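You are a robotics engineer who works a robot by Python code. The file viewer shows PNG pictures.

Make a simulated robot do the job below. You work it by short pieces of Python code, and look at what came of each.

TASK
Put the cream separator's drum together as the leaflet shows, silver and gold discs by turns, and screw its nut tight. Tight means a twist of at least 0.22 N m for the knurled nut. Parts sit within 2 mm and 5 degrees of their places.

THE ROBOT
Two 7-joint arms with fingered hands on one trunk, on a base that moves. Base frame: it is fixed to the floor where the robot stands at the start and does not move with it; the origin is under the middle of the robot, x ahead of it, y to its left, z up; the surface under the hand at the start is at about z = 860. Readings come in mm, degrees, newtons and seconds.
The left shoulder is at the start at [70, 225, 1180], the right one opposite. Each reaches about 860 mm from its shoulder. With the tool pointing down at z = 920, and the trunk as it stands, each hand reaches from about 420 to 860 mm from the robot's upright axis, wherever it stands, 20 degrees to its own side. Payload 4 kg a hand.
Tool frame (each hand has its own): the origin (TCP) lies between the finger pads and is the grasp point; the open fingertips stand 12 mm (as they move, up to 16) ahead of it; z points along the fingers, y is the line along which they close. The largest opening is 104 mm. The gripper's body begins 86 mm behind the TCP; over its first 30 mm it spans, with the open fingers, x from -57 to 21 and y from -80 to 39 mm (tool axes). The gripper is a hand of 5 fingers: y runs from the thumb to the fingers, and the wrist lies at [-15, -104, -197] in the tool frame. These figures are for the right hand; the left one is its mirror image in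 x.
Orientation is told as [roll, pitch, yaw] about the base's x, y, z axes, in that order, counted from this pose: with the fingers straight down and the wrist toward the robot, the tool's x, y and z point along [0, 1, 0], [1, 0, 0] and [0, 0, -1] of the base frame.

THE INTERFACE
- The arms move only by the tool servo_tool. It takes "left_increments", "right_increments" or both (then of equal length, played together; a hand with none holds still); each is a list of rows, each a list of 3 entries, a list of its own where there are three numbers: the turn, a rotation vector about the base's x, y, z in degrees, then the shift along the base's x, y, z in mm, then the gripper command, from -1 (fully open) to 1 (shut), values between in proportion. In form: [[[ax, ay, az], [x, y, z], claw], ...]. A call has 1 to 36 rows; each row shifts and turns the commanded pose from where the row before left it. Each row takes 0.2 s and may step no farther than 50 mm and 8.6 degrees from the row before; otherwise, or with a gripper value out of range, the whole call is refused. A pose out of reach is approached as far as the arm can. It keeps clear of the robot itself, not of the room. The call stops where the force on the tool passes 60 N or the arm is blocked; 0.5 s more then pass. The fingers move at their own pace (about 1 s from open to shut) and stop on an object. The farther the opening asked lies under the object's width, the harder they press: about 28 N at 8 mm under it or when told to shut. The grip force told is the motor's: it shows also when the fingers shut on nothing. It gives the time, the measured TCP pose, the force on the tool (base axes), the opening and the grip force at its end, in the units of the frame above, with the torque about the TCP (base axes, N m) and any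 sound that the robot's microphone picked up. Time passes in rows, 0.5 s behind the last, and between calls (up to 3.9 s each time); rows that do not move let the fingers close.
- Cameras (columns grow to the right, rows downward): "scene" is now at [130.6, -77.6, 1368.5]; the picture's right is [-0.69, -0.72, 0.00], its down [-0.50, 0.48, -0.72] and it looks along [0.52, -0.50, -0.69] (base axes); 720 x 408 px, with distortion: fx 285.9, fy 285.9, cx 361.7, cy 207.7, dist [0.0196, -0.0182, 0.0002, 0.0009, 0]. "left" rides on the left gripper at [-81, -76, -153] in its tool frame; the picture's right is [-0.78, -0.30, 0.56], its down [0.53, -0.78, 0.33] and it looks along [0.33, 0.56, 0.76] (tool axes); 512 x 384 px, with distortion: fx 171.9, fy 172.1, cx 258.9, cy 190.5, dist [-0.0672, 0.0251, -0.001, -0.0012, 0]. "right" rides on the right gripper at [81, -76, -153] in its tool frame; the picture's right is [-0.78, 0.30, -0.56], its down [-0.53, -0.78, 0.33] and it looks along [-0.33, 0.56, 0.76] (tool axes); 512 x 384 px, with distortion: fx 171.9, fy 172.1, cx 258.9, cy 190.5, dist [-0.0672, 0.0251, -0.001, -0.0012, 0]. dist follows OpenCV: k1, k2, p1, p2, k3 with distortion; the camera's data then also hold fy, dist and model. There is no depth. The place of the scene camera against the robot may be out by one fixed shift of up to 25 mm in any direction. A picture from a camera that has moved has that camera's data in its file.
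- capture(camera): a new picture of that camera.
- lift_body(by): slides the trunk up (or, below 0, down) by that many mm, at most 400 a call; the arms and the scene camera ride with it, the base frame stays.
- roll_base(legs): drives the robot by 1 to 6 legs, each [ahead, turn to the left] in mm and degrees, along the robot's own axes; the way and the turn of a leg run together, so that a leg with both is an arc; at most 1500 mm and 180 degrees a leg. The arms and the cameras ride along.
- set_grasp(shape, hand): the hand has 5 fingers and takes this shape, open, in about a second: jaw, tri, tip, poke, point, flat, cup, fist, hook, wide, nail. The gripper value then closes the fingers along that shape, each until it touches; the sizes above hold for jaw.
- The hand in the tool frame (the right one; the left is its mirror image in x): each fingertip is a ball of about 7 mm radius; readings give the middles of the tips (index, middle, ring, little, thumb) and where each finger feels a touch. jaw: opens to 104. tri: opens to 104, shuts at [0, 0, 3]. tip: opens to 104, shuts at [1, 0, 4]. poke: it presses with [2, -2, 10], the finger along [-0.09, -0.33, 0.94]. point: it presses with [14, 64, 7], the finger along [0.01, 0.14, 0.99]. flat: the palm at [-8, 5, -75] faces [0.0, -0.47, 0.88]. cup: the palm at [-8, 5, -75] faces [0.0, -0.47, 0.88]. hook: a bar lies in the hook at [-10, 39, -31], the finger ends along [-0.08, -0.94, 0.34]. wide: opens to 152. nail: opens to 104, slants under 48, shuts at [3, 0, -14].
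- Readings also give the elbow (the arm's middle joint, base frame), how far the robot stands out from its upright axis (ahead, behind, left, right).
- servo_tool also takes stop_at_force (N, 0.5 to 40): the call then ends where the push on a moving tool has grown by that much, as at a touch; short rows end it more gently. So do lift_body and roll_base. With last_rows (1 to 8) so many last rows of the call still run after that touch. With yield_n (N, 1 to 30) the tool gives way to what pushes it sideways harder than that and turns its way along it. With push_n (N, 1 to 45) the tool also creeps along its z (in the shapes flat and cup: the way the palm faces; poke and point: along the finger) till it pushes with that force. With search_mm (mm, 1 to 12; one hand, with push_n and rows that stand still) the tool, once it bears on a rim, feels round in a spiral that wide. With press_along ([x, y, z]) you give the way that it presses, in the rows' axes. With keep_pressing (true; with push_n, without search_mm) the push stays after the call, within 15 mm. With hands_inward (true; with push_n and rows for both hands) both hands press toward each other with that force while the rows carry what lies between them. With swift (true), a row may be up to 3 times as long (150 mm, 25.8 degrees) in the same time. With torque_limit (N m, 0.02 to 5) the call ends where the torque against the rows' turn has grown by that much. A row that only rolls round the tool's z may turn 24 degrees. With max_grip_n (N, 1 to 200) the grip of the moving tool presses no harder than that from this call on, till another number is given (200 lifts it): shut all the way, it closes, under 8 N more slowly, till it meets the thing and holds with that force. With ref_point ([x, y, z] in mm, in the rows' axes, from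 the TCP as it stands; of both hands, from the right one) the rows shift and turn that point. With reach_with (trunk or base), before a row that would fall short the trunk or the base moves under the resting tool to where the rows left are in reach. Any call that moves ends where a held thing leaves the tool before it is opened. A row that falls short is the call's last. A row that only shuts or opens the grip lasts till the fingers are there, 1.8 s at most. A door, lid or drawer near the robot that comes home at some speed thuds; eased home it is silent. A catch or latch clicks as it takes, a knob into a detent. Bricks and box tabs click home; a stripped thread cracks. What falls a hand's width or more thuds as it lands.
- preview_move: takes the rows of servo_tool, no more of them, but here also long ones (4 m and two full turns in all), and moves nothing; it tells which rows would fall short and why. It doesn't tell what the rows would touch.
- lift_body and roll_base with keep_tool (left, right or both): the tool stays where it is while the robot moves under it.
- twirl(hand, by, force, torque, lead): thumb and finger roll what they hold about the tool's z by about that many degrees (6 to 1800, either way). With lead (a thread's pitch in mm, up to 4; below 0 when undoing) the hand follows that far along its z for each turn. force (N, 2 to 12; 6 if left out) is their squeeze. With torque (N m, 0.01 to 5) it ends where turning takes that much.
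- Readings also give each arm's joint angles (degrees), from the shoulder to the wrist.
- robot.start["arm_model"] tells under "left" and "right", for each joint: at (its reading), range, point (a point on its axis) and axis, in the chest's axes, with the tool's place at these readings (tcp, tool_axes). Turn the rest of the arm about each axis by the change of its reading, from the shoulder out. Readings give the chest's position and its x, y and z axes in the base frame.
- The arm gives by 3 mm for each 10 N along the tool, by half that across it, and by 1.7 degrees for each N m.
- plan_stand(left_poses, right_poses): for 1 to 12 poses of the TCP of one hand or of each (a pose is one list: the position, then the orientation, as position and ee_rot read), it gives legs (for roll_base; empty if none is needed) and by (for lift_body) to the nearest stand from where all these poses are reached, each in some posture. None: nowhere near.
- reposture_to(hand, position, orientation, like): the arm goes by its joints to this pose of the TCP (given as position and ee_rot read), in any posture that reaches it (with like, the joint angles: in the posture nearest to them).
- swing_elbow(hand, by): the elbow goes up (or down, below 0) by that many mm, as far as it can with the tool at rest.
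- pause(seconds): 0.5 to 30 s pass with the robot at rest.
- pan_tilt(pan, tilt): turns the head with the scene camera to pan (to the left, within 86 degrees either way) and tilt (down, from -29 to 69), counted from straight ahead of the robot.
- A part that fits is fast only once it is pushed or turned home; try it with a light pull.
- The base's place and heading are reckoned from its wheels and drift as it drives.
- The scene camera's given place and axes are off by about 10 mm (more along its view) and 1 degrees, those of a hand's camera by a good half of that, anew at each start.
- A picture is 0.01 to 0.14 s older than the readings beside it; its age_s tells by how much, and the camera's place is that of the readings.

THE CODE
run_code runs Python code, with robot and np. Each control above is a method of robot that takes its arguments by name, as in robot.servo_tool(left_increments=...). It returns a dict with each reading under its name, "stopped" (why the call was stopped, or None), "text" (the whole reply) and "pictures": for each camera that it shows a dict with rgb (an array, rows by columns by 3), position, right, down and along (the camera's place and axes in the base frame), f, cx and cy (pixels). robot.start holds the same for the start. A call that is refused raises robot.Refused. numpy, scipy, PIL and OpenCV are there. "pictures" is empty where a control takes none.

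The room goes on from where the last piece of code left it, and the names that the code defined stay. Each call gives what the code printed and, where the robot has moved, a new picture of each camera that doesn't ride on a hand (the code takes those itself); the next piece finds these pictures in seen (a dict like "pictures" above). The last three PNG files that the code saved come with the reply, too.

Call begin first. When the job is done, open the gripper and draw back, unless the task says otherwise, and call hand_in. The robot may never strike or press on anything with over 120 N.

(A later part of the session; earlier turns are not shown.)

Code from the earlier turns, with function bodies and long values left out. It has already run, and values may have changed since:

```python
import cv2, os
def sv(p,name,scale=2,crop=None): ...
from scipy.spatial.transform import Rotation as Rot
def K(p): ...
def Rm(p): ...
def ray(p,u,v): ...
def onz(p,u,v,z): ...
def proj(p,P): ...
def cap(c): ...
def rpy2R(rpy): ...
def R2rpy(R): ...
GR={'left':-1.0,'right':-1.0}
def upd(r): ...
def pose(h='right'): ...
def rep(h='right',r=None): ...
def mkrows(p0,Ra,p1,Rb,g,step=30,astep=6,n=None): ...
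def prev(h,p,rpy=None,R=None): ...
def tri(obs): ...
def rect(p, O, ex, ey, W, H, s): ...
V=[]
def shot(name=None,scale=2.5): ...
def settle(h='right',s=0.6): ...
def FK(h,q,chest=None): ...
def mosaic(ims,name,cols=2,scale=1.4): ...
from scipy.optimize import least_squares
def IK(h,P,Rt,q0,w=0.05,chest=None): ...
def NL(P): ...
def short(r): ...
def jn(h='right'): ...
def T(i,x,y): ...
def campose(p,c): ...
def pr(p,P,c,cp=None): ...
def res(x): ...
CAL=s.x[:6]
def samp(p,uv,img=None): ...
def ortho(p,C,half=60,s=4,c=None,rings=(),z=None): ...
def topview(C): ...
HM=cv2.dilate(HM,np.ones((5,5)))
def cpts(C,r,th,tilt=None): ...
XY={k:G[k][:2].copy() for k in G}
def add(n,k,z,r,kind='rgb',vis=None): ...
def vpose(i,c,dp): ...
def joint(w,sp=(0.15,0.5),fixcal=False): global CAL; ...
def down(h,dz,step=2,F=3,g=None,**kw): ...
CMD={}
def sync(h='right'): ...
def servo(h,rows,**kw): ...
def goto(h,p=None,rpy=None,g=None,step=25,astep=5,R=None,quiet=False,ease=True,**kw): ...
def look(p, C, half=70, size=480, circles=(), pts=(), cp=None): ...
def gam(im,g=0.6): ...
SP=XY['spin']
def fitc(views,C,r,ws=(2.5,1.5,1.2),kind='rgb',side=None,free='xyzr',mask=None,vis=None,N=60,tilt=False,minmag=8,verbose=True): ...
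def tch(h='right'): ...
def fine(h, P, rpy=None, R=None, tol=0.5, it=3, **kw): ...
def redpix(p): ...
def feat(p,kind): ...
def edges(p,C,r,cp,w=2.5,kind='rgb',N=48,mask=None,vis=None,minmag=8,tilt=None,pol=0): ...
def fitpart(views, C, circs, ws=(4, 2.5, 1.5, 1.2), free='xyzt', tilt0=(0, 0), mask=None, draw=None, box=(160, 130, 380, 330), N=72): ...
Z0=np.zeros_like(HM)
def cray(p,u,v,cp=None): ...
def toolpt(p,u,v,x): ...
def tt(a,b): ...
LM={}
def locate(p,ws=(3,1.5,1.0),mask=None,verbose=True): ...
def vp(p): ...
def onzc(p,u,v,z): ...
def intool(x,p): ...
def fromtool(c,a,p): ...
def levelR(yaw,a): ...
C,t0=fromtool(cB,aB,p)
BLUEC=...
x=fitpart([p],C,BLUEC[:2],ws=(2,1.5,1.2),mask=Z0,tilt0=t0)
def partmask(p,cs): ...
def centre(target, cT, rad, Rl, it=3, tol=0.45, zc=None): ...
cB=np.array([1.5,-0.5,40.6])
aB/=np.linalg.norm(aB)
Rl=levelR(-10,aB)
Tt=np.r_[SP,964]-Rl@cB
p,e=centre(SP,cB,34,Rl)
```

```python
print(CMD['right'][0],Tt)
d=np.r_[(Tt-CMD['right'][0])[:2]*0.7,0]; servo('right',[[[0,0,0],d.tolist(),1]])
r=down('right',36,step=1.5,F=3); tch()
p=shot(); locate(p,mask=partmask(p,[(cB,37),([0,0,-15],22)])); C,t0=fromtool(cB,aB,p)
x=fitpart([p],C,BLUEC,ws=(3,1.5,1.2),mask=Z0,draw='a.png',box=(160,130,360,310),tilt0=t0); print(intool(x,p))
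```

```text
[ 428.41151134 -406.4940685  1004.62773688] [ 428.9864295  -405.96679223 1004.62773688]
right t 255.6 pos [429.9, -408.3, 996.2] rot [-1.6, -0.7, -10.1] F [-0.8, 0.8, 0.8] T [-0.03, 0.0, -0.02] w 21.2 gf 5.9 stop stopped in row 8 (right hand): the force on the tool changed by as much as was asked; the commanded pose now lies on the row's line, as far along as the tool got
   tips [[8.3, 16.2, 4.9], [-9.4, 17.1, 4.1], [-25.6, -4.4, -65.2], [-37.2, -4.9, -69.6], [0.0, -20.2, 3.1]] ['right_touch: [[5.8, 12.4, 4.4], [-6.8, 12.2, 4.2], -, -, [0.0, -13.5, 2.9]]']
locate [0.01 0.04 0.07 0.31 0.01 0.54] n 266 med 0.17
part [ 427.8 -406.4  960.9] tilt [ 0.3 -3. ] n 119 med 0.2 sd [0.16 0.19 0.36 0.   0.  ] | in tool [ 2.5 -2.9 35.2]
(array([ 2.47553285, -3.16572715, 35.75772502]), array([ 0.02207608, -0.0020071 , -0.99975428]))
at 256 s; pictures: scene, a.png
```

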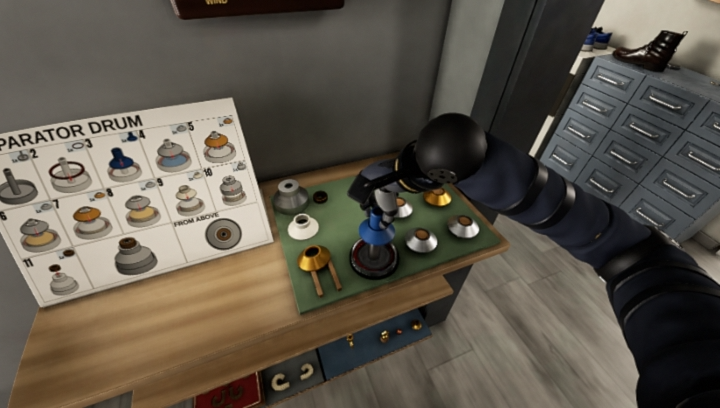

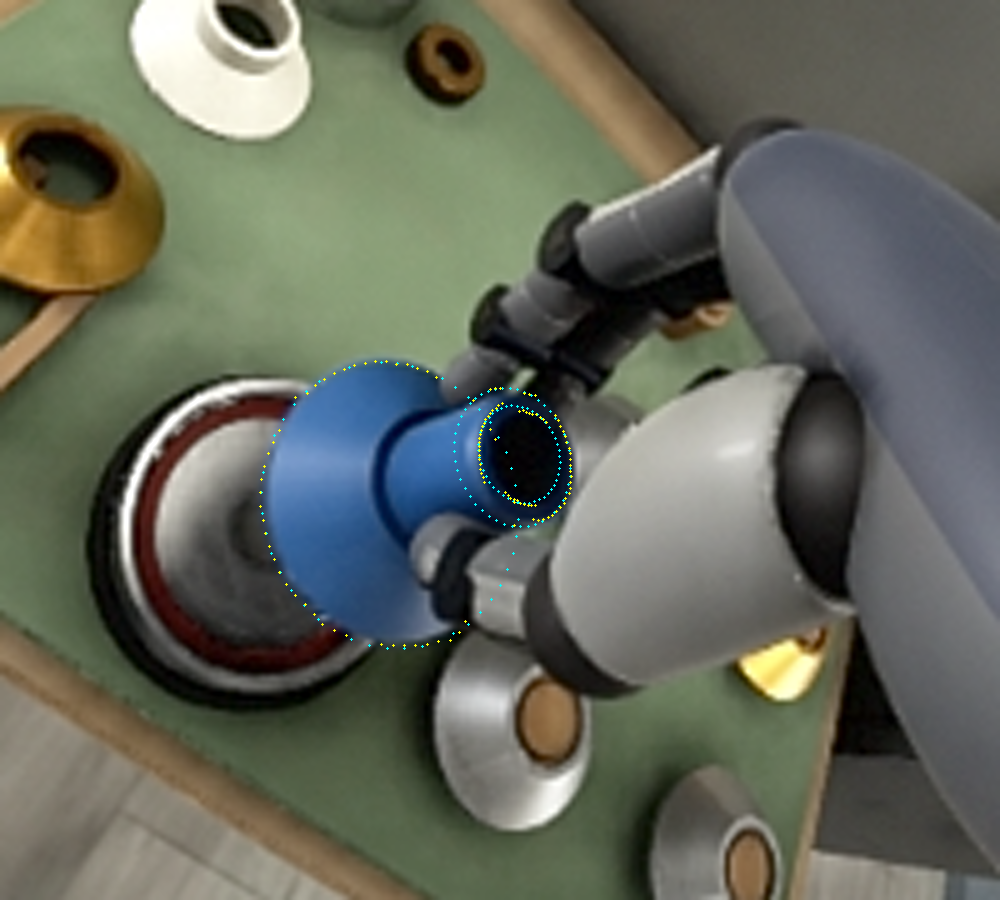

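```python
servo('right',[[[0,0,0],[0,0,1.5],1]]*2,max_grip_n=12); settle(); rep(); tch()
p=shot(); locate(p,mask=partmask(p,[(cB,37),([0,0,-15],22)])); C,t0=fromtool(cB,aB,p); C=C+p['dp'][3:]
x=fitpart([p],C,BLUEC,ws=(3,1.5,1.2),mask=Z0,tilt0=t0,free='xyt'); print(intool(x,p))
e=SP-x[:2]; print(e, CMD['right'][0]-p['tcp_true'])
```

```text
right t 256.9 pos [429.2, -407.4, 997.3] rot [-1.6, -0.7, -10.0] F [-0.3, 1.1, -0.7] T [-0.04, -0.01, 0.03] w 20.6 gf 8.6 stop None
   tips [[8.2, 15.9, 3.9], [-9.4, 17.1, 4.1], [-25.1, -4.3, -65.5], [-37.2, -4.9, -69.6], [0.6, -19.5, 2.2]] ['right_mean force: [-0.05, 0.03, -0.72]', 'right_touch: [[5.9, 12.0, 4.7], [-5.8, 11.2, 4.2], -, -, [0.2, -13.9, 2.8]]']
locate [-0.    0.12 -0.02 -0.97  0.06 -0.4 ] n 254 med 0.17
part [ 429.3 -407.1  956.3] tilt [-2.1 -0.3] n 78 med 0.25 sd [0.17 0.16 0.   0.  ] | in tool [ 1.4 -0.5 41. ]
(array([ 1.53105615,  0.59873869, 40.61014438]), array([-0.01659893,  0.04438278, -0.99887669]))
[-0.1080043   1.63167983] [ 1.67296717 -0.96324774  2.30333394]
at 257 s; pictures: scene
```

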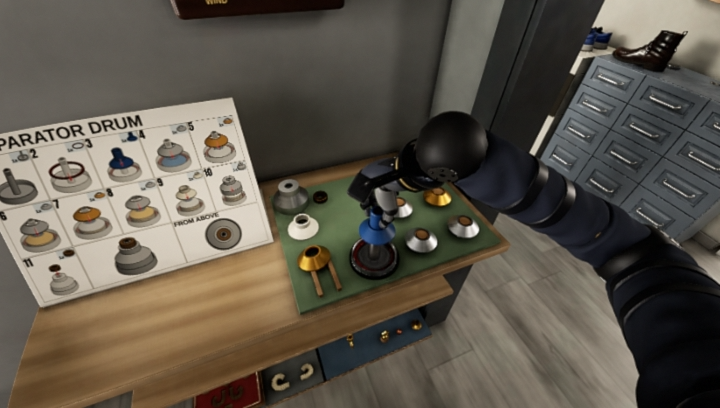

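```python
cB=np.array([1.5,0.3,40.6]); aB=np.array([-0.02,0.03,-1]); aB/=np.linalg.norm(aB)
Rl=levelR(-10,aB); Tt=np.r_[SP,958.5]-Rl@cB
goto('right',Tt,R=Rl,step=1.5)
r=down('right',12,step=1,F=2.5); tch()
if r['stopped']:
    r=servo('right',[[[0,0,0],[0,0,0],1]]*6,push_n=4,search_mm=4,press_along=[0,0,-1]); rep(); tch(); print(r['text'][-400:])
```

```text
right t 257.9 pos [427.4, -405.1, 998.2] rot [-1.3, -2.2, -10.0] F [0.7, -0.3, -0.6] T [-0.01, -0.01, 0.0] w 20.6 gf 8.7 stop None
right t 260.5 pos [427.7, -404.0, 986.7] rot [-1.3, -2.2, -10.0] F [0.7, 0.0, -1.5] T [-0.03, 0.0, -0.04] w 20.6 gf 8.5 stop None
   tips [[8.2, 15.9, 3.9], [-9.4, 17.1, 4.1], [-25.1, -4.3, -65.5], [-37.2, -4.9, -69.6], [0.6, -19.5, 2.2]] ['right_touch: [[6.6, 11.6, 3.5], [-6.1, 11.6, 4.0], -, -, [-0.4, -14.0, 3.4]]']
at 261 s; pictures: scene
```

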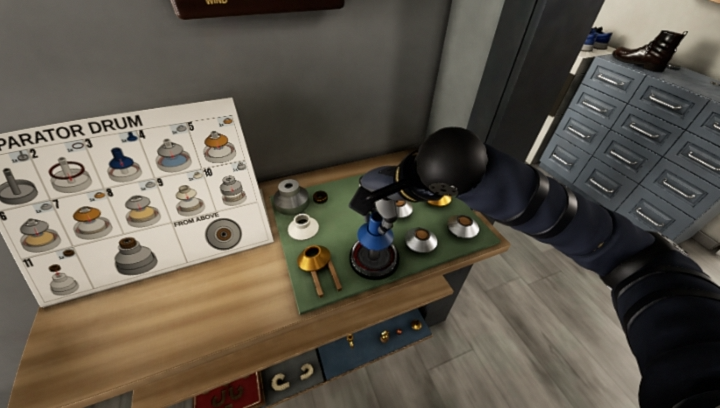

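```python
r=down('right',58,step=2.5,F=5); tch()
if not r['stopped']: r=down('right',13,step=1,F=4); tch()
settle(); rep(); p=shot(); sv(p,'a.png',4,(160,130,360,330))
```

```text
right t 266.5 pos [428.3, -405.0, 928.6] rot [-1.3, -2.0, -10.0] F [1.0, 1.0, -0.7] T [0.07, -0.01, -0.01] w 19.2 gf 10.0 stop None
   tips [[8.4, 15.9, 4.3], [-9.4, 17.1, 4.1], [-25.1, -4.3, -65.5], [-37.2, -4.9, -69.6], [0.3, -18.9, 2.7]] ['right_touch: [[6.1, 11.6, 3.6], [-7.3, 12.0, 3.4], -, -, [-0.4, -14.5, 2.6]]']
right t 269.4 pos [426.9, -406.6, 919.5] rot [-1.3, -2.0, -10.1] F [1.4, 0.4, 1.6] T [0.01, 0.0, -0.03] w 19.5 gf 12.3 stop stopped in row 12 (right hand): the force on the tool changed by as much as was asked; the commanded pose now lies on the row's line, as far along as the tool got
   tips [[9.7, 15.4, 3.8], [-9.4, 17.1, 4.1], [-25.1, -4.3, -65.5], [-37.2, -4.9, -69.6], [0.3, -18.9, 2.7]] ['right_touch: [[6.3, 11.5, 3.6], [-7.5, 12.1, 3.8], -, -, [1.0, -13.7, 3.3]]']
right t 270.0 pos [426.9, -406.2, 919.3] rot [-1.3, -2.0, -10.0] F [2.3, -0.5, 0.2] T [-0.01, 0.01, 0.01] w 21.5 gf 9.4 stop None
at 270 s; pictures: scene, a.png
```

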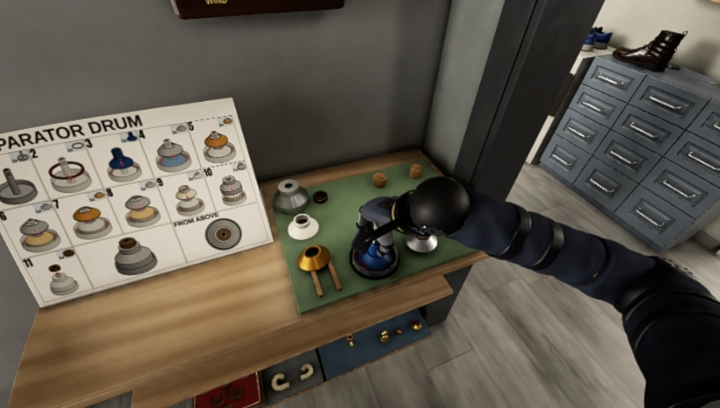

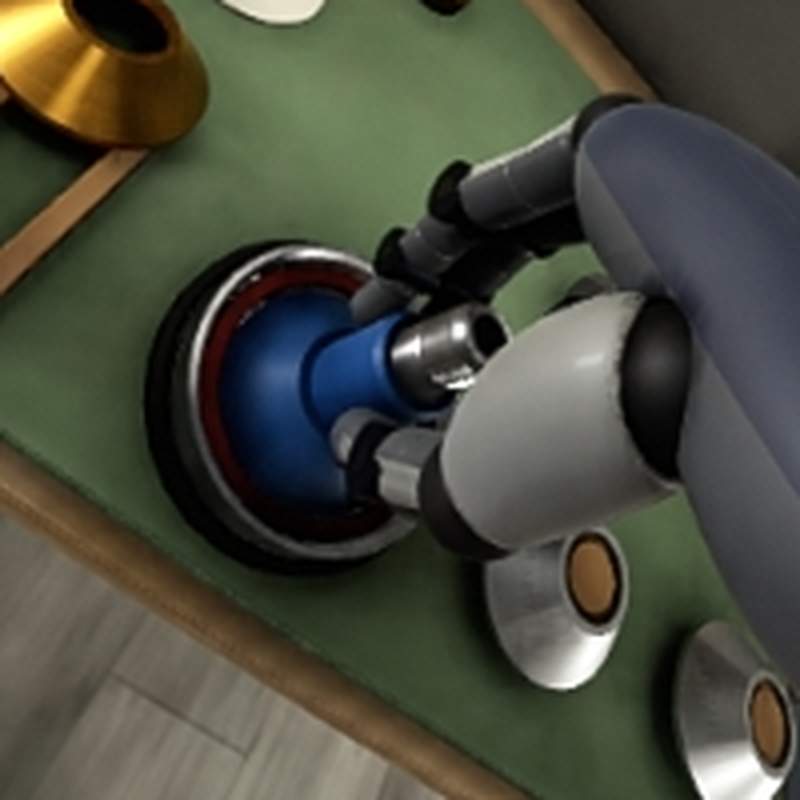

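```python
r=servo('right',[[[0,0,0],[0,0,0],0.05]]*2); rep(); tch()
goto('right',CMD['right'][0]+[0,0,60],step=10,stop_at_force=4); settle(); pa=shot(); locate(pa)
goto('right',[490,-500,975],[0,0,-10],step=20); settle(); pb=shot(); locate(pb)
goto('right',[493,-543,935],[0,0,-10],step=15,g=-0.75); settle(); pc=shot(); locate(pc)
a=fitc([pa,pb,pc],[*SP,931],13.67,kind='blu',side='far',ws=(2,1.2,1),mask=Z0,free='z')
a=fitc([pa,pb,pc],[*SP,880],34.05,kind='blu',vis=40,ws=(2,1.2,1),mask=Z0,free='xyz')
mosaic([gam(look(p,[*SP,905],60,520,[([*SP,880],34.05),([*SP,931],9.5),([*SP,929],13.67)])) for p in (pa,pb,pc)],'a.png',3,1)
S1=XY['s1']; sv(pc,'b.png',4,(160,130,360,330))
```

```text
right t 271.6 pos [426.9, -404.5, 919.9] rot [-1.3, -2.1, -9.9] F [0.8, -0.3, 0.6] T [0.01, 0.04, 0.0] w 49.4 gf 0.1 stop None
   tips [[7.9, 32.4, 3.8], [-9.6, 31.3, 2.4], [-24.4, -7.3, -56.0], [-36.3, -7.3, -63.2], [0.3, -33.1, 3.2]] ['right_mean force: [0.33, -0.35, 0.22]']
right t 274.9 pos [426.8, -405.7, 980.1] rot [-1.3, -2.0, -10.0] F [0.8, -0.1, -0.6] T [-0.03, -0.02, -0.02] w 49.7 gf 0.1 stop None
locate [-0.02  0.15 -0.13  0.67 -0.38  0.87] n 302 med 0.18
right t 278.1 pos [488.7, -499.2, 974.8] rot [0.2, 0.0, -9.7] F [0.3, -1.3, 0.2] T [0.02, 0.02, 0.03] w 49.7 gf 0.1 stop None
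locate [ 0.07 -0.04 -0.02 -0.03  0.29 -0.24] n 357 med 0.15
right t 280.8 pos [492.2, -543.2, 935.4] rot [0.2, 0.0, -9.7] F [-0.1, 0.1, 0.2] T [0.02, 0.01, 0.04] w 91.0 gf 0.0 stop None
locate [ 0.13 -0.03 -0.06 -0.11  0.53  0.19] n 320 med 0.16
fit [ 429.18 -405.51  933.69   13.67] tilt [0. 0.] n 38 med 0.3
fit [ 428.56 -404.85  882.39   34.05] tilt [0. 0.] n 98 med 0.33
at 281 s; pictures: scene, a.png, b.png
```

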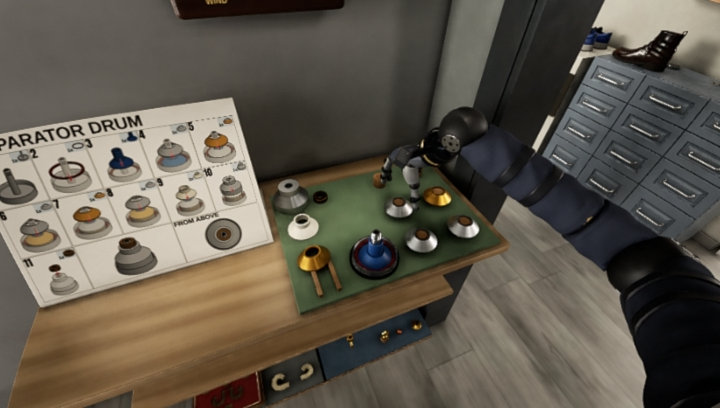

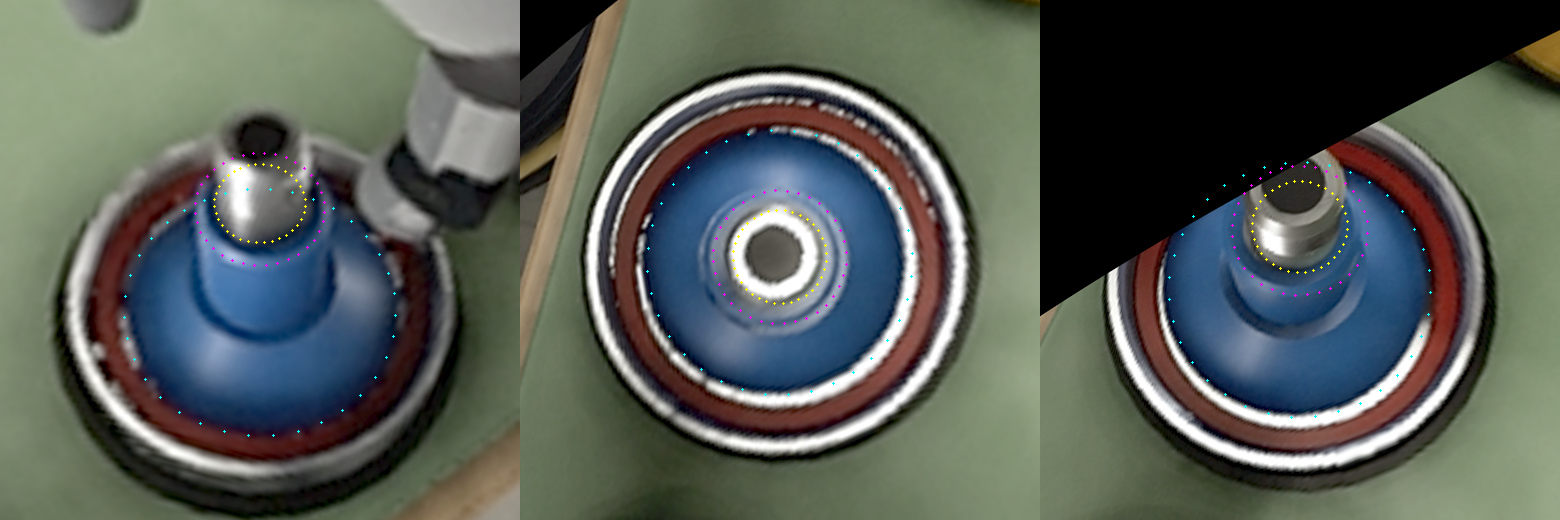

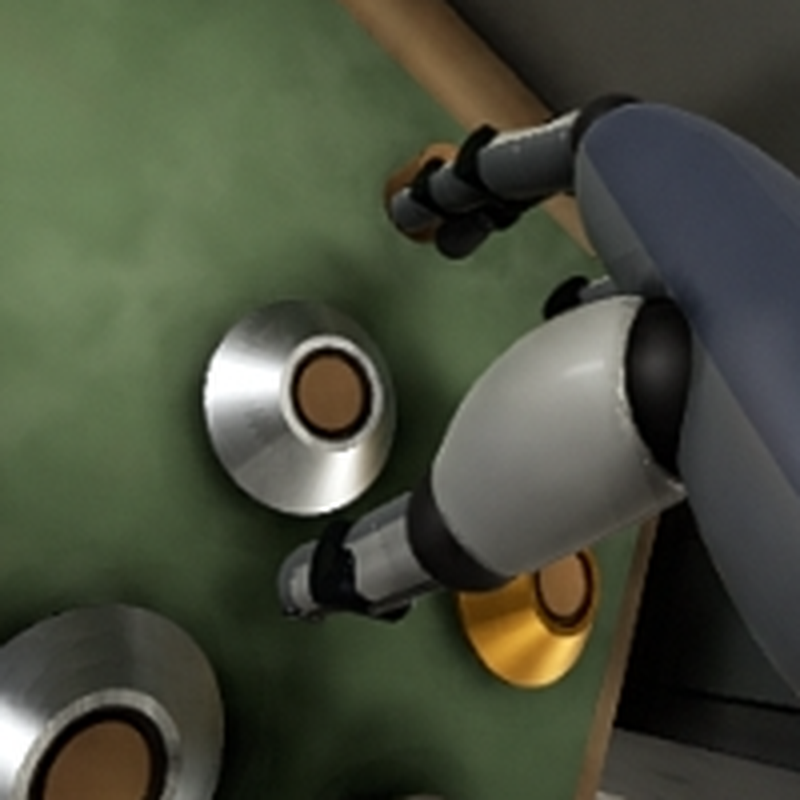

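```python
DISC=[dict(dz=0,r=34.45,kind='grn',vis=40,pol=1),dict(dz=17.6,r=14.45,kind='rgb',pol=1)]
def pick_disc(C,yaw,ztcp=886,g0=-0.65,name='a.png',F=5):
    Rt=rpy2R([0,0,yaw]); Tt=np.r_[C[:2],0]-Rt@[-0.3,0,0]
    goto('right',Tt+[0,0,925],[0,0,yaw],g=g0,step=15); goto('right',Tt+[0,0,ztcp+8],step=6,stop_at_force=3)
    r=goto('right',Tt+[0,0,ztcp],step=2,stop_at_force=2.5); settle(); tch(); jn()
    p=shot(); locate(p); print('disc in tool',((np.array(C)-p['tcp_true'])@p['Rt_true']).round(1)); 
    if name: sv(p,name,4,(160,130,360,330))
    return p
p=pick_disc([*XY['s1'],883.8],10)
```

```text
right t 282.9 pos [493.0, -541.5, 928.7] rot [0.5, -0.5, 10.5] F [0.5, -0.3, 0.7] T [0.02, 0.0, -0.01] w 84.7 gf 0.0 stop None
right t 285.3 pos [492.7, -542.5, 895.1] rot [0.3, -0.2, 10.4] F [0.8, -0.5, -0.4] T [0.0, -0.03, -0.01] w 84.7 gf 0.0 stop None
right t 286.5 pos [492.2, -541.5, 887.2] rot [0.3, -0.2, 10.4] F [0.3, -0.3, 0.3] T [0.01, 0.01, -0.01] w 84.7 gf 0.1 stop None
   tips [[8.1, 50.4, 4.1], [-8.2, 49.7, 4.2], [-24.7, -6.9, -56.6], [-36.2, -7.9, -62.2], [-0.5, -50.8, 3.2]] ['right_mean force: [-0.12, -0.27, -0.06]']
   q [41.2, 52.5, -36.7, 93.0, 68.0, -64.4, -8.0] elbow [85.7, -569.9, 1032.9] chest [54.5, -47.0, 1179.8]
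locate [-0.01  0.09 -0.05  0.13  0.33  0.22] n 243 med 0.17
disc in tool [-2.5  0.3  3.7]
at 287 s; pictures: scene, a.png
```

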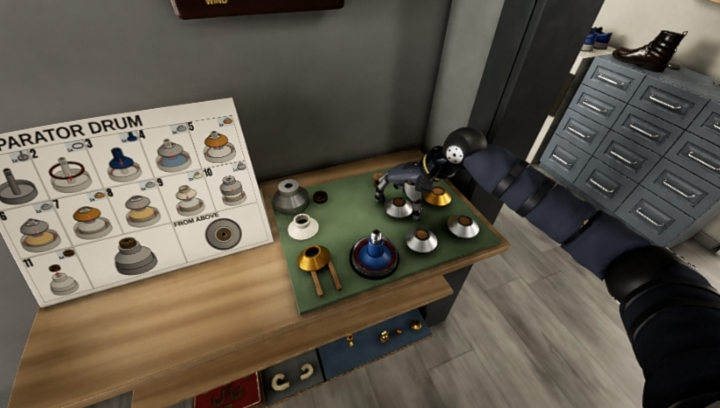

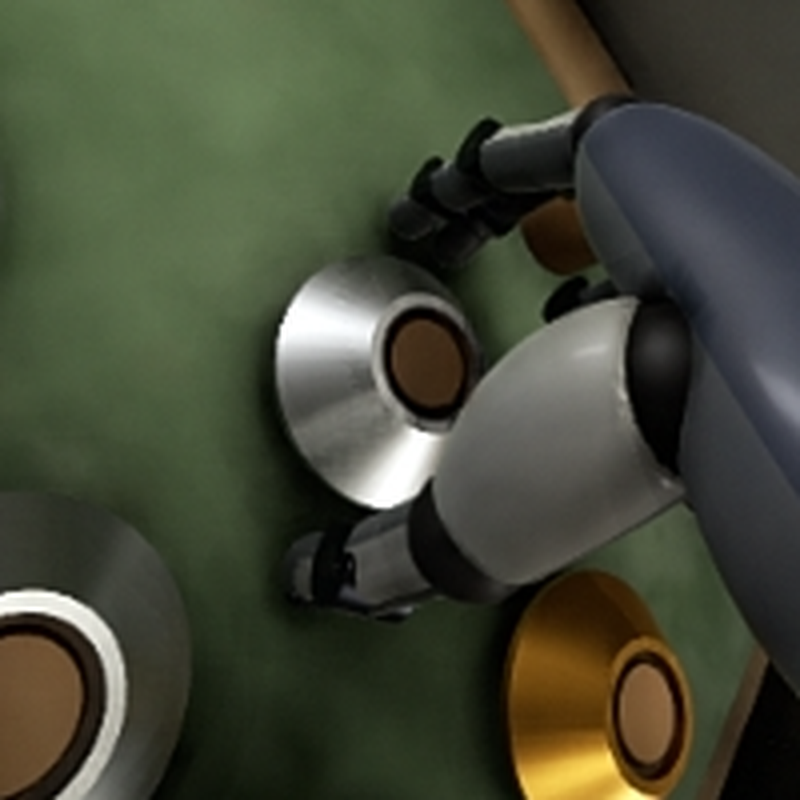

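```python
Rt=CMD['right'][1]
servo('right',[[[0,0,0],(-Rt[:,0]*0.6+[0,0,-0.4]).tolist(),GR['right']]]*2); rep()
r=servo('right',[[[0,0,0],[0,0,0],1]]*2,max_grip_n=5); settle(1); rep(); tch()
r=servo('right',[[[0,0,0],[0,0,1.5],1]]*2+[[[0,0,0],[0,0,3],1]]*3,stop_at_force=4); settle(); rep(); tch()
p=shot(); x=fitpart([p],p['tcp']+p['Rt']@[0,0,2.5],DISC,ws=(4,2,1.2),draw='a.png',box=(180,130,360,310)); print(intool(x,p))
```

```text
right t 287.7 pos [492.8, -542.9, 886.2] rot [0.3, -0.2, 10.4] F [-0.8, -0.3, 0.5] T [0.01, 0.02, 0.0] w 84.7 gf 0.0 stop None
right t 290.1 pos [492.9, -542.9, 886.2] rot [0.3, -0.2, 10.4] F [-0.2, -0.7, -0.3] T [0.0, -0.02, -0.03] w 62.4 gf 5.2 stop None
   tips [[9.5, 38.2, 4.9], [-9.3, 37.7, 3.8], [-25.4, -5.8, -63.4], [-35.9, -6.3, -68.6], [0.0, -39.1, 3.0]] ['right_mean force: [-0.66, 0.01, -0.05]', 'right_touch: [[8.1, 32.8, 4.0], [-7.9, 33.3, 3.8], -, -, [0.1, -34.1, 3.2]]']
right t 292.2 pos [493.0, -542.1, 899.4] rot [0.3, -0.2, 10.4] F [0.4, 0.6, -1.3] T [0.02, 0.02, -0.02] w 62.4 gf 5.2 stop None
   tips [[9.5, 38.2, 4.9], [-9.3, 37.7, 3.8], [-24.5, -6.1, -64.0], [-37.0, -6.4, -69.9], [0.0, -39.1, 3.0]] ['right_mean force: [0.22, -0.09, -0.42]', 'right_touch: [[8.4, 32.7, 5.2], [-7.3, 32.7, 3.7], -, -, [-0.1, -33.1, 2.9]]']
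part [ 491.9 -541.5  896.3] tilt [-1.  -0.5] n 84 med 0.12 sd [0.45 0.16 0.57 0.01 0.01] | in tool [ 0.7 -1.   3.1]
(array([ 0.74222823, -0.97617169,  3.14089118]), array([ 0.01152648,  0.02158743, -0.99970052]))
at 292 s; pictures: scene, a.png
```

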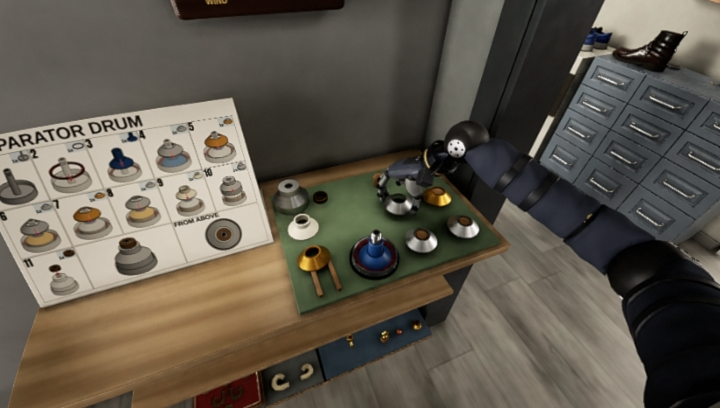

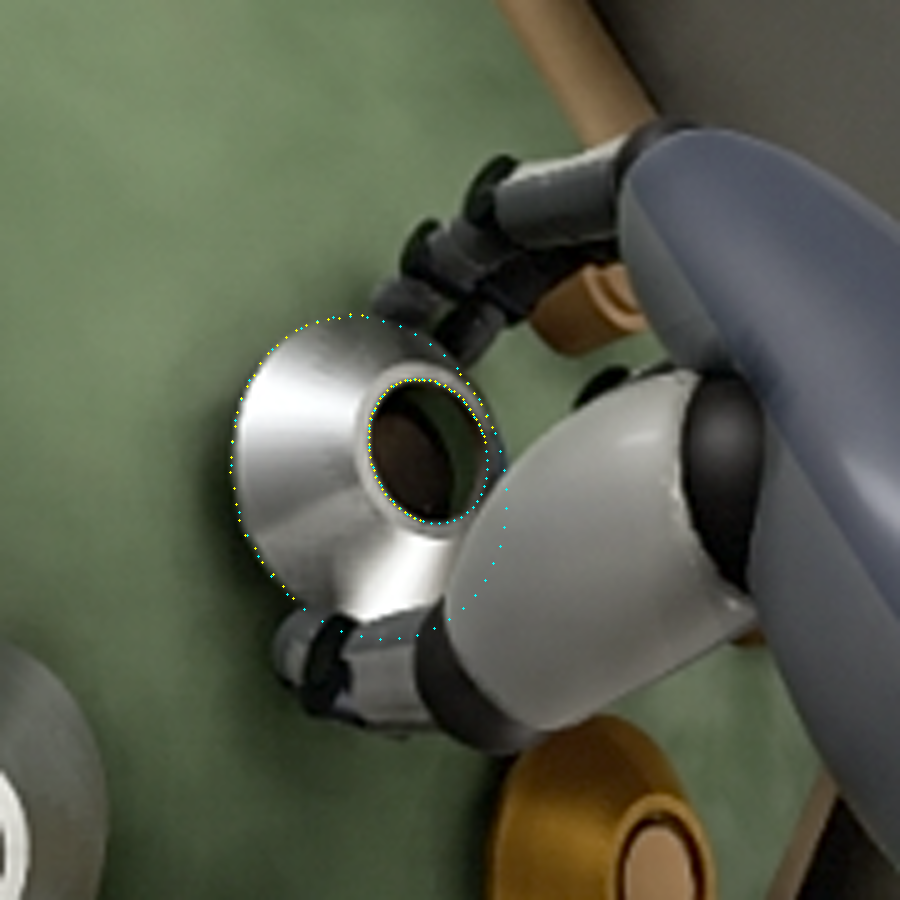

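```python
def carry_disc(yaw=0,name='a.png',circs=None,cD=None):
    circs=circs or DISC
    P=CMD['right'][0]
    goto('right',[P[0],P[1],920],step=8,quiet=True); goto('right',[P[0],P[1],975],step=18,quiet=True)
    goto('right',[*SP,975],[0,0,yaw],step=18,astep=4); settle(); tch()
    p=shot(); locate(p,mask=partmask(p,[([0,0,3],38),([0,0,-15],22)]))
    x=fitpart([p],p['tcp_true']+p['Rt_true']@cD,circs,ws=(2.5,1.5,1.2),draw=name,box=(150,130,360,310),free='xyt'); c,a=intool(x,p); print(c.round(1),a.round(3))
    return c,a
LM.pop('s1_rim');LM.pop('s1_peg')
cD,aD=intool(x,p)
c,a=carry_disc(0,cD=cD)
```

```text
right t 299.1 pos [427.5, -404.2, 975.1] rot [0.4, 0.1, 0.5] F [-0.2, -0.1, 0.2] T [0.0, 0.01, 0.0] w 62.2 gf 5.1 stop None
   tips [[7.9, 37.9, 4.4], [-9.3, 37.7, 3.8], [-24.8, -4.9, -64.4], [-37.0, -6.4, -69.9], [-0.3, -39.9, 2.7]] ['right_mean force: [-0.15, -0.22, -0.38]', 'right_touch: [[7.3, 33.9, 4.9], [-7.0, 32.7, 4.2], -, -, [-0.5, -33.6, 2.8]]']
locate [-0.02  0.03  0.05  1.16  0.03  0.02] n 273 med 0.18
part [ 426.6 -402.9  971.7] tilt [ 1.5 -0.9] n 39 med 0.21 sd [0.14 0.16 0.01 0.01] | in tool [ 1.4 -1.1  3.1]
[ 1.4 -2.2  3.1] [ 0.017 -0.024 -1.   ]
at 300 s; pictures: scene, a.png
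```

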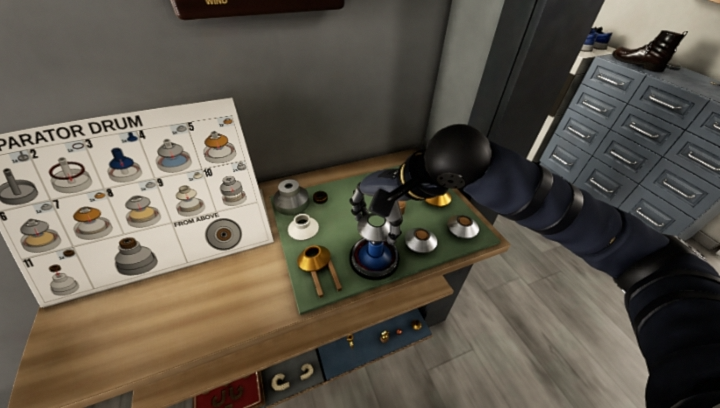

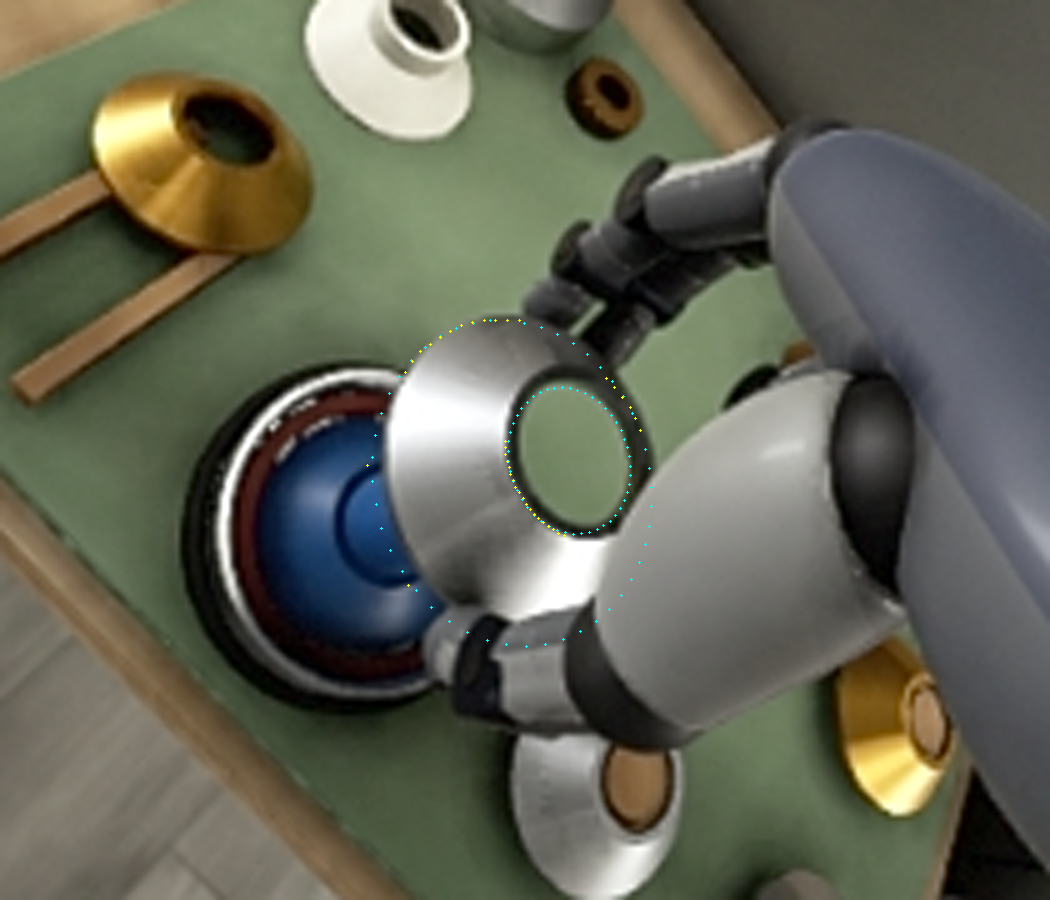

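```python
def lower_disc(cD,aD,yaw,zend,name='a.png'):
    Rt=rpy2R([0,0,yaw]); h=cD+aD*16; Tt=np.r_[SP,0]-Rt@np.r_[h[:2],0]
    goto('right',Tt+[0,0,965],[0,0,yaw],step=5,quiet=True)
    r=goto('right',Tt+[0,0,924],step=4,ease=False,stop_at_force=2.5)
    if not r['stopped']: r=goto('right',Tt+[0,0,zend],step=1.2,ease=False,stop_at_force=2.5)
    settle(); rep(); tch()
    p=shot(); sv(p,name,5,(170,140,350,320)); return r
r=lower_disc(cD,aD,0,905.5)
```

```text
right t 303.3 pos [428.8, -405.3, 925.2] rot [0.2, -0.1, 0.4] F [0.1, 0.6, 0.1] T [0.02, 0.01, -0.02] w 62.2 gf 4.8 stop None
right t 305.3 pos [428.4, -404.8, 919.6] rot [0.2, -0.2, 0.4] F [-0.6, 0.8, -0.3] T [0.01, -0.04, -0.01] w 55.0 gf 5.1 stop stopped in row 7 (right hand): the force on the tool changed by as much as was asked; the commanded pose now lies on the row's line, as far along as the tool got
right t 305.9 pos [428.5, -405.0, 919.5] rot [0.2, -0.2, 0.4] F [-0.7, 0.1, -0.4] T [0.04, 0.0, -0.03] w 53.0 gf 5.1 stop None
   tips [[8.8, 33.9, 2.9], [-9.6, 34.5, 4.4], [-24.8, -4.9, -64.4], [-37.0, -6.4, -69.9], [0.7, -33.1, 2.5]] ['right_mean force: [-1.1, -0.18, -0.39]', 'right_touch: [[7.8, 28.5, 2.3], [-7.2, 28.8, 1.9], -, -, [-0.6, -35.2, -16.4]]']
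at 306 s; pictures: scene, a.png
```

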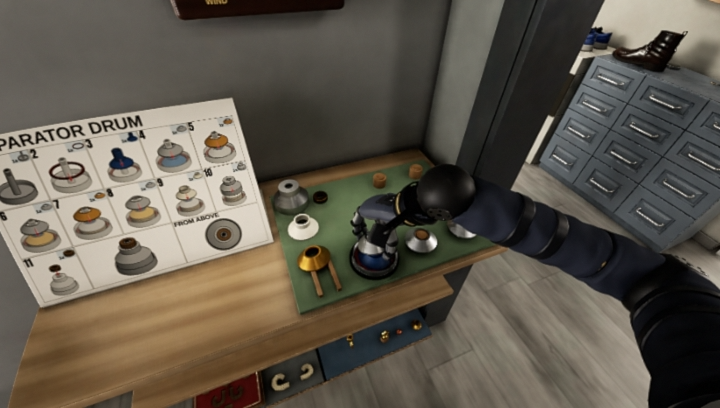

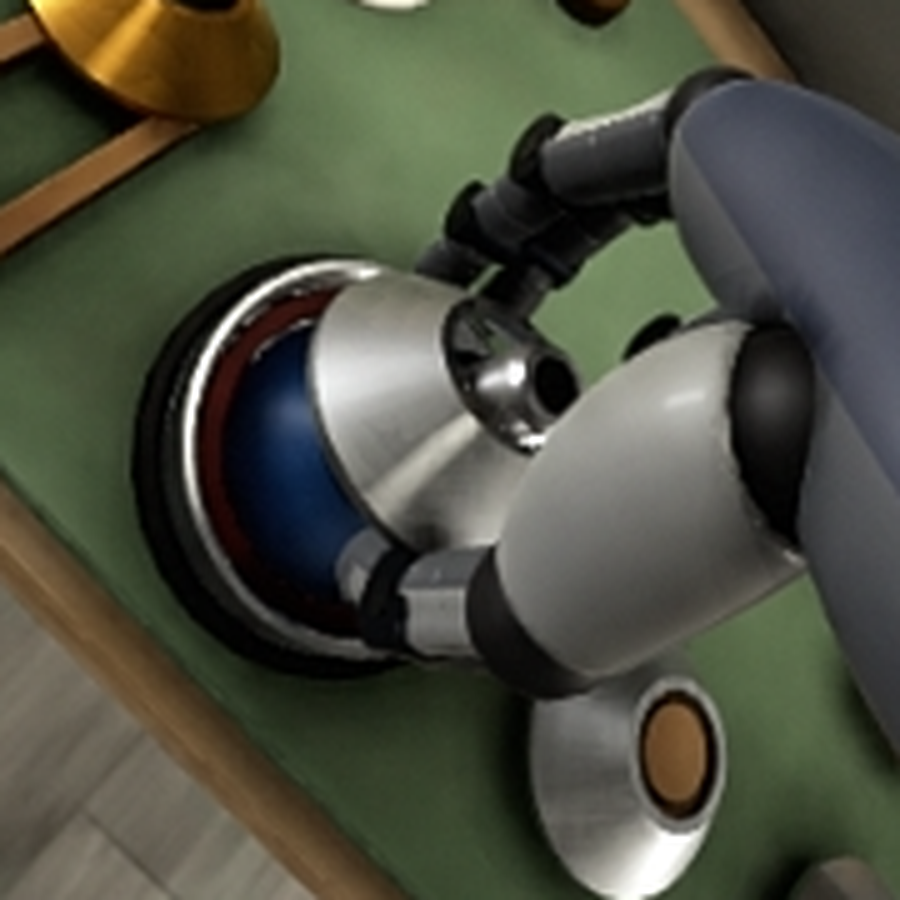

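```python
p=V[-1]; locate(p,mask=partmask(p,[([0,0,-3],40),([0,0,-25],22)]))
DISC=[dict(dz=0,r=34.45,kind='rgb',vis=40,pol=0),dict(dz=17.6,r=14.45,kind='rgb',pol=0)]
for g in [-0.1,-0.2,-0.3,-0.4,-0.5]:
    r=servo('right',[[[0,0,0],[0,0,0],g]]); print(g,r['right_gripper_width'],[l for l in r['text'].split('\n') if 'right_touch' in l or 'sound' in l])
settle(); p=shot(); sv(p,'a.png',5,(170,140,350,320))
```

```text
locate [-0.04  0.03 -0.06 -0.16 -0.46  0.39] n 237 med 0.16
-0.1 56.9 ['right_touch: [-, -, -, -, [0.2, -35.5, -15.6]]']
-0.2 61.3 ['right_touch: [-, -, -, -, [-0.5, -36.5, -15.6]]']
-0.3 69.6 []
-0.4 74.6 []
-0.5 80.7 []
at 310 s; pictures: scene, a.png
```

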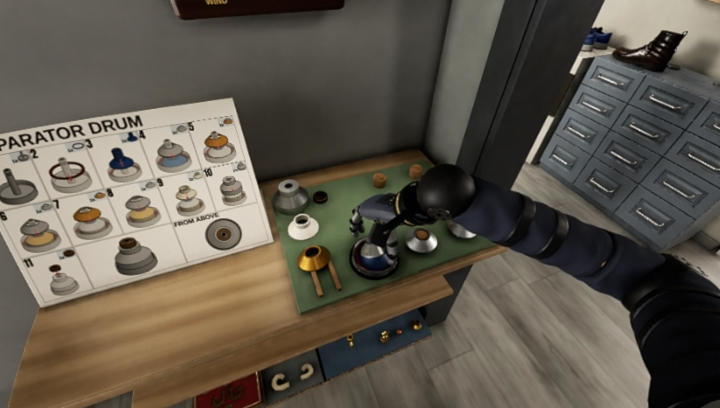

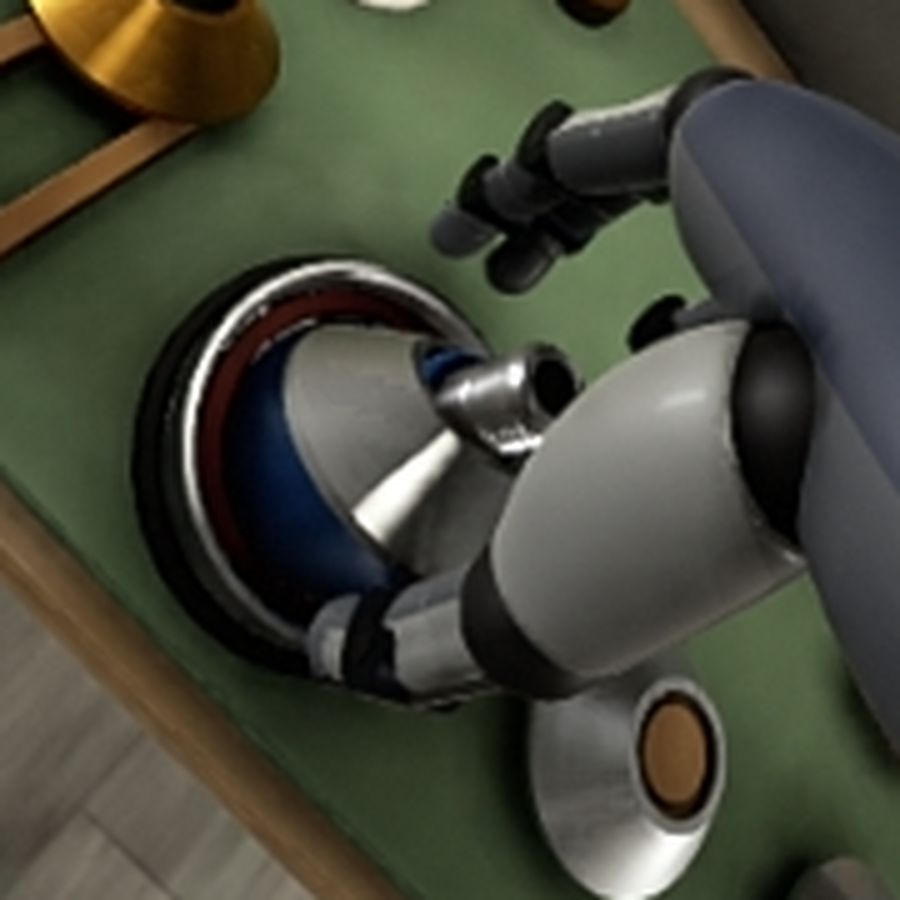

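```python
pa=V[-1]; locate(pa)
servo('right',[[[0,0,0],[0,0,0],-0.85]])
goto('right',CMD['right'][0]+[0,0,55],step=10,stop_at_force=3)
goto('right',[440,-490,965],[0,0,0],step=15); goto('right',[440,-490,935],[0,0,0],step=15); settle(); pb=shot(); locate(pb)
goto('right',[440,-470,975],[0,0,0],step=15);goto('right',[450,-380,975],[0,0,30],step=15); settle(); pc=shot(); locate(pc)
ps=cap('scene'); c=proj(ps,[*SP,915])[0]; sv(ps,'b.png',8,(int(c[0]-50),int(c[1]-45),int(c[0]+40),int(c[1]+45)))
mosaic([gam(look(p,[*SP,915],60,520),.8) for p in (pa,pb,pc)],'a.png',3,1)
```

```text
locate [-0.03  0.04 -0.07 -0.22 -0.51  0.46] n 239 med 0.16
right t 313.9 pos [429.3, -404.6, 975.5] rot [0.2, -0.1, 0.4] F [0.3, -0.3, -0.5] T [-0.01, 0.04, -0.01] w 94.1 gf 0.1 stop None
right t 316.4 pos [441.8, -489.2, 964.7] rot [-0.1, 0.2, -0.1] F [0.4, -0.5, 0.1] T [0.0, 0.0, 0.01] w 94.1 gf 0.0 stop None
right t 317.9 pos [441.9, -489.9, 934.4] rot [-0.1, 0.2, -0.1] F [-0.5, 0.2, -0.9] T [-0.02, 0.01, 0.01] w 94.1 gf 0.0 stop None
locate [ 0.13  0.16 -0.13 -0.51  0.12  0.33] n 310 med 0.2
right t 320.2 pos [440.1, -469.6, 974.8] rot [-0.1, 0.1, -0.1] F [0.2, 0.4, -0.3] T [-0.01, 0.0, -0.04] w 94.1 gf 0.1 stop None
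right t 322.9 pos [451.1, -379.2, 975.1] rot [-0.1, 0.2, 29.9] F [0.6, -0.1, -0.3] T [0.0, 0.01, -0.02] w 94.1 gf 0.0 stop None
locate [ 0.02  0.07 -0.02 -0.89  0.48  0.02] n 153 med 0.2
at 323 s; pictures: scene, b.png, a.png
```

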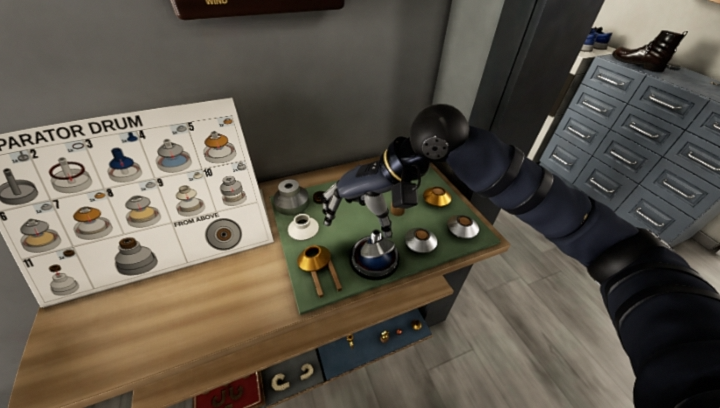

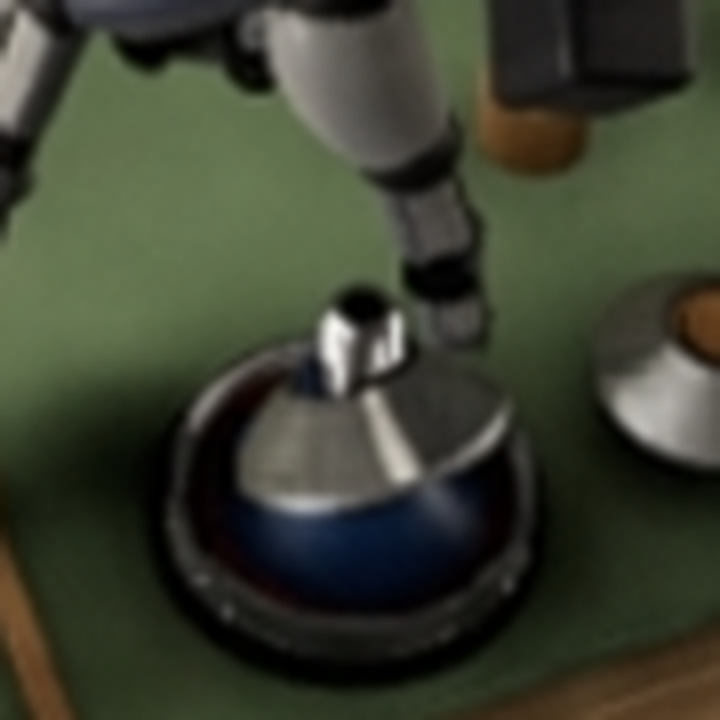

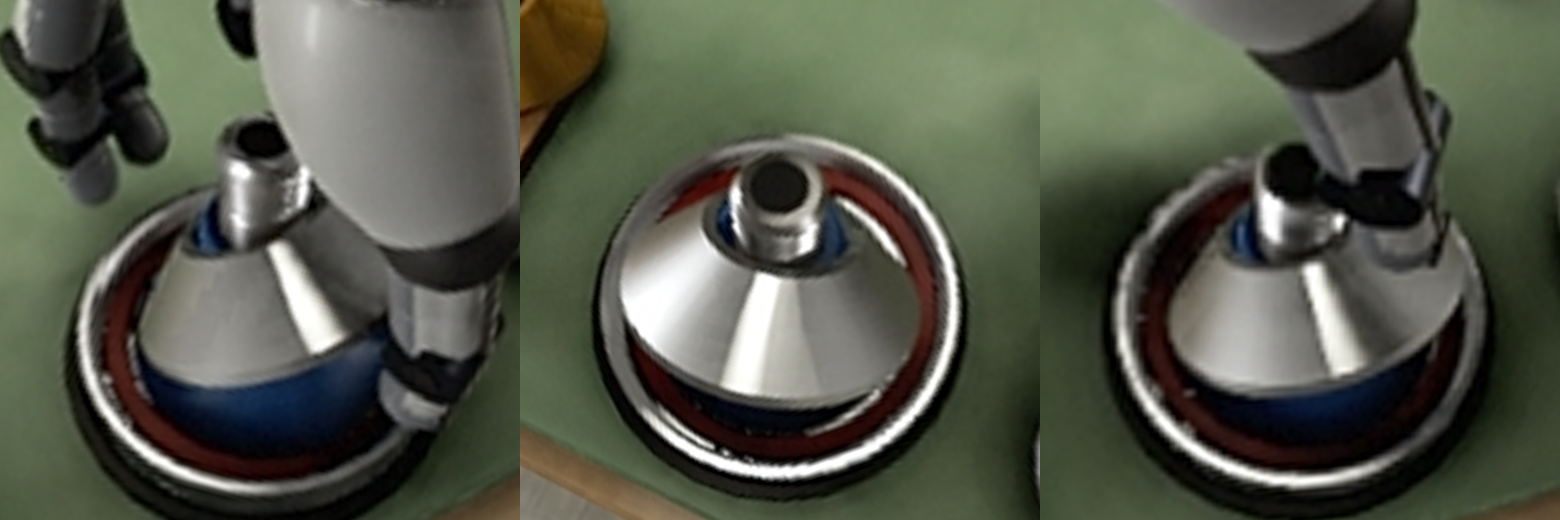

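```python
def nrm(t): n=np.array([-t[0],-t[1],1.]); return n/np.linalg.norm(n)
def cpts(C,r,th,tilt=None):
    if tilt is None: return np.c_[C[0]+r*np.cos(th),C[1]+r*np.sin(th),np.full(len(th),C[2])]
    n=nrm(tilt); u=np.cross([0,1.,0],n); u/=np.linalg.norm(u); v=np.cross(n,u)
    return np.array(C[:3])+r*(np.cos(th)[:,None]*u+np.sin(th)[:,None]*v)
def unlook(p,C,half,size,u,v):
    o,R=vp(p); C=np.array(C,float); a=C-o; a/=np.linalg.norm(a); rt=np.cross(a,[0,0,1.]); rt/=np.linalg.norm(rt); dn=np.cross(a,rt)
    s=size/(2*half); P=C+(u/s-half)*rt+(v/s-half)*dn; d=P-o; return o,d/np.linalg.norm(d)
clicks=[(pa,0,[(138,345),(150,372),(190,386),(240,385),(300,368),(350,343),(385,318)],[(192,232),(200,250),(240,250),(280,236),(312,208)]),
 (pb,520,[(620,292),(632,335),(680,380),(740,402),(800,408),(860,395),(905,365),(920,330)],[(716,222),(735,252),(780,270),(825,268),(848,248)]),
 (pc,1040,[(1168,325),(1185,372),(1250,394),(1320,392),(1390,368),(1440,330),(1466,285)],[(1233,232),(1245,256),(1290,263),(1335,245)])]
rays=[(unlook(p,[*SP,915],60,520,u-x0,v),dz,r_) for p,x0,rim,hole in clicks for L,dz,r_ in((rim,-1,34.45),(hole,17.6,14.45)) for u,v in L]
def f(x):
    n=nrm(x[3:5]); out=[]; th=np.linspace(0,2*np.pi,720)
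    for (o,d),dz,r_ in rays:
        P=cpts(x[:3]+dz*n,r_,th,x[3:5]); out.append(np.linalg.norm(np.cross(P-o,d),axis=1).min())
    return np.array(out)
s=least_squares(f,[SP[0]-6,SP[1],915,-0.45,0],diff_step=None,x_scale=[1,1,1,.03,.03]); xd=s.x
n=nrm(xd[3:]); print(xd[:3]-[*SP,0],n,np.degrees(np.arccos(n[2])),np.degrees(np.arctan2(n[1],n[0])),np.abs(s.fun).mean()); print('hole',xd[:3]+17.6*n-[*SP,0])
Pr=cpts(xd[:3],34.45,np.arange(12)*np.pi/6,xd[3:]); print((Pr-[*SP,0]).round(1))
```

```text
[ -7.00446922   1.36985659 913.45618473] [ 0.54839791 -0.09967391  0.83025589] 33.874967038086524 -10.301326461909706 0.30817166230878523
hole [ 2.64733405e+00 -3.84404166e-01  9.28068688e+02]
[[ 21.7   1.4 894.5]
 [ 18.8  18.5 898.4]
 [  9.   31.1 906.4]
 [ -5.1  35.6 916.3]
 [-19.7  31.1 925.4]
 [-31.   18.5 931.3]
 [-35.7   1.4 932.4]
 [-32.8 -15.8 928.5]
 [-23.  -28.3 920.5]
 [ -8.9 -32.9 910.6]
 [  5.7 -28.3 901.5]
 [ 16.9 -15.8 895.6]]
at 323 s; pictures: none, as the robot has not moved
```

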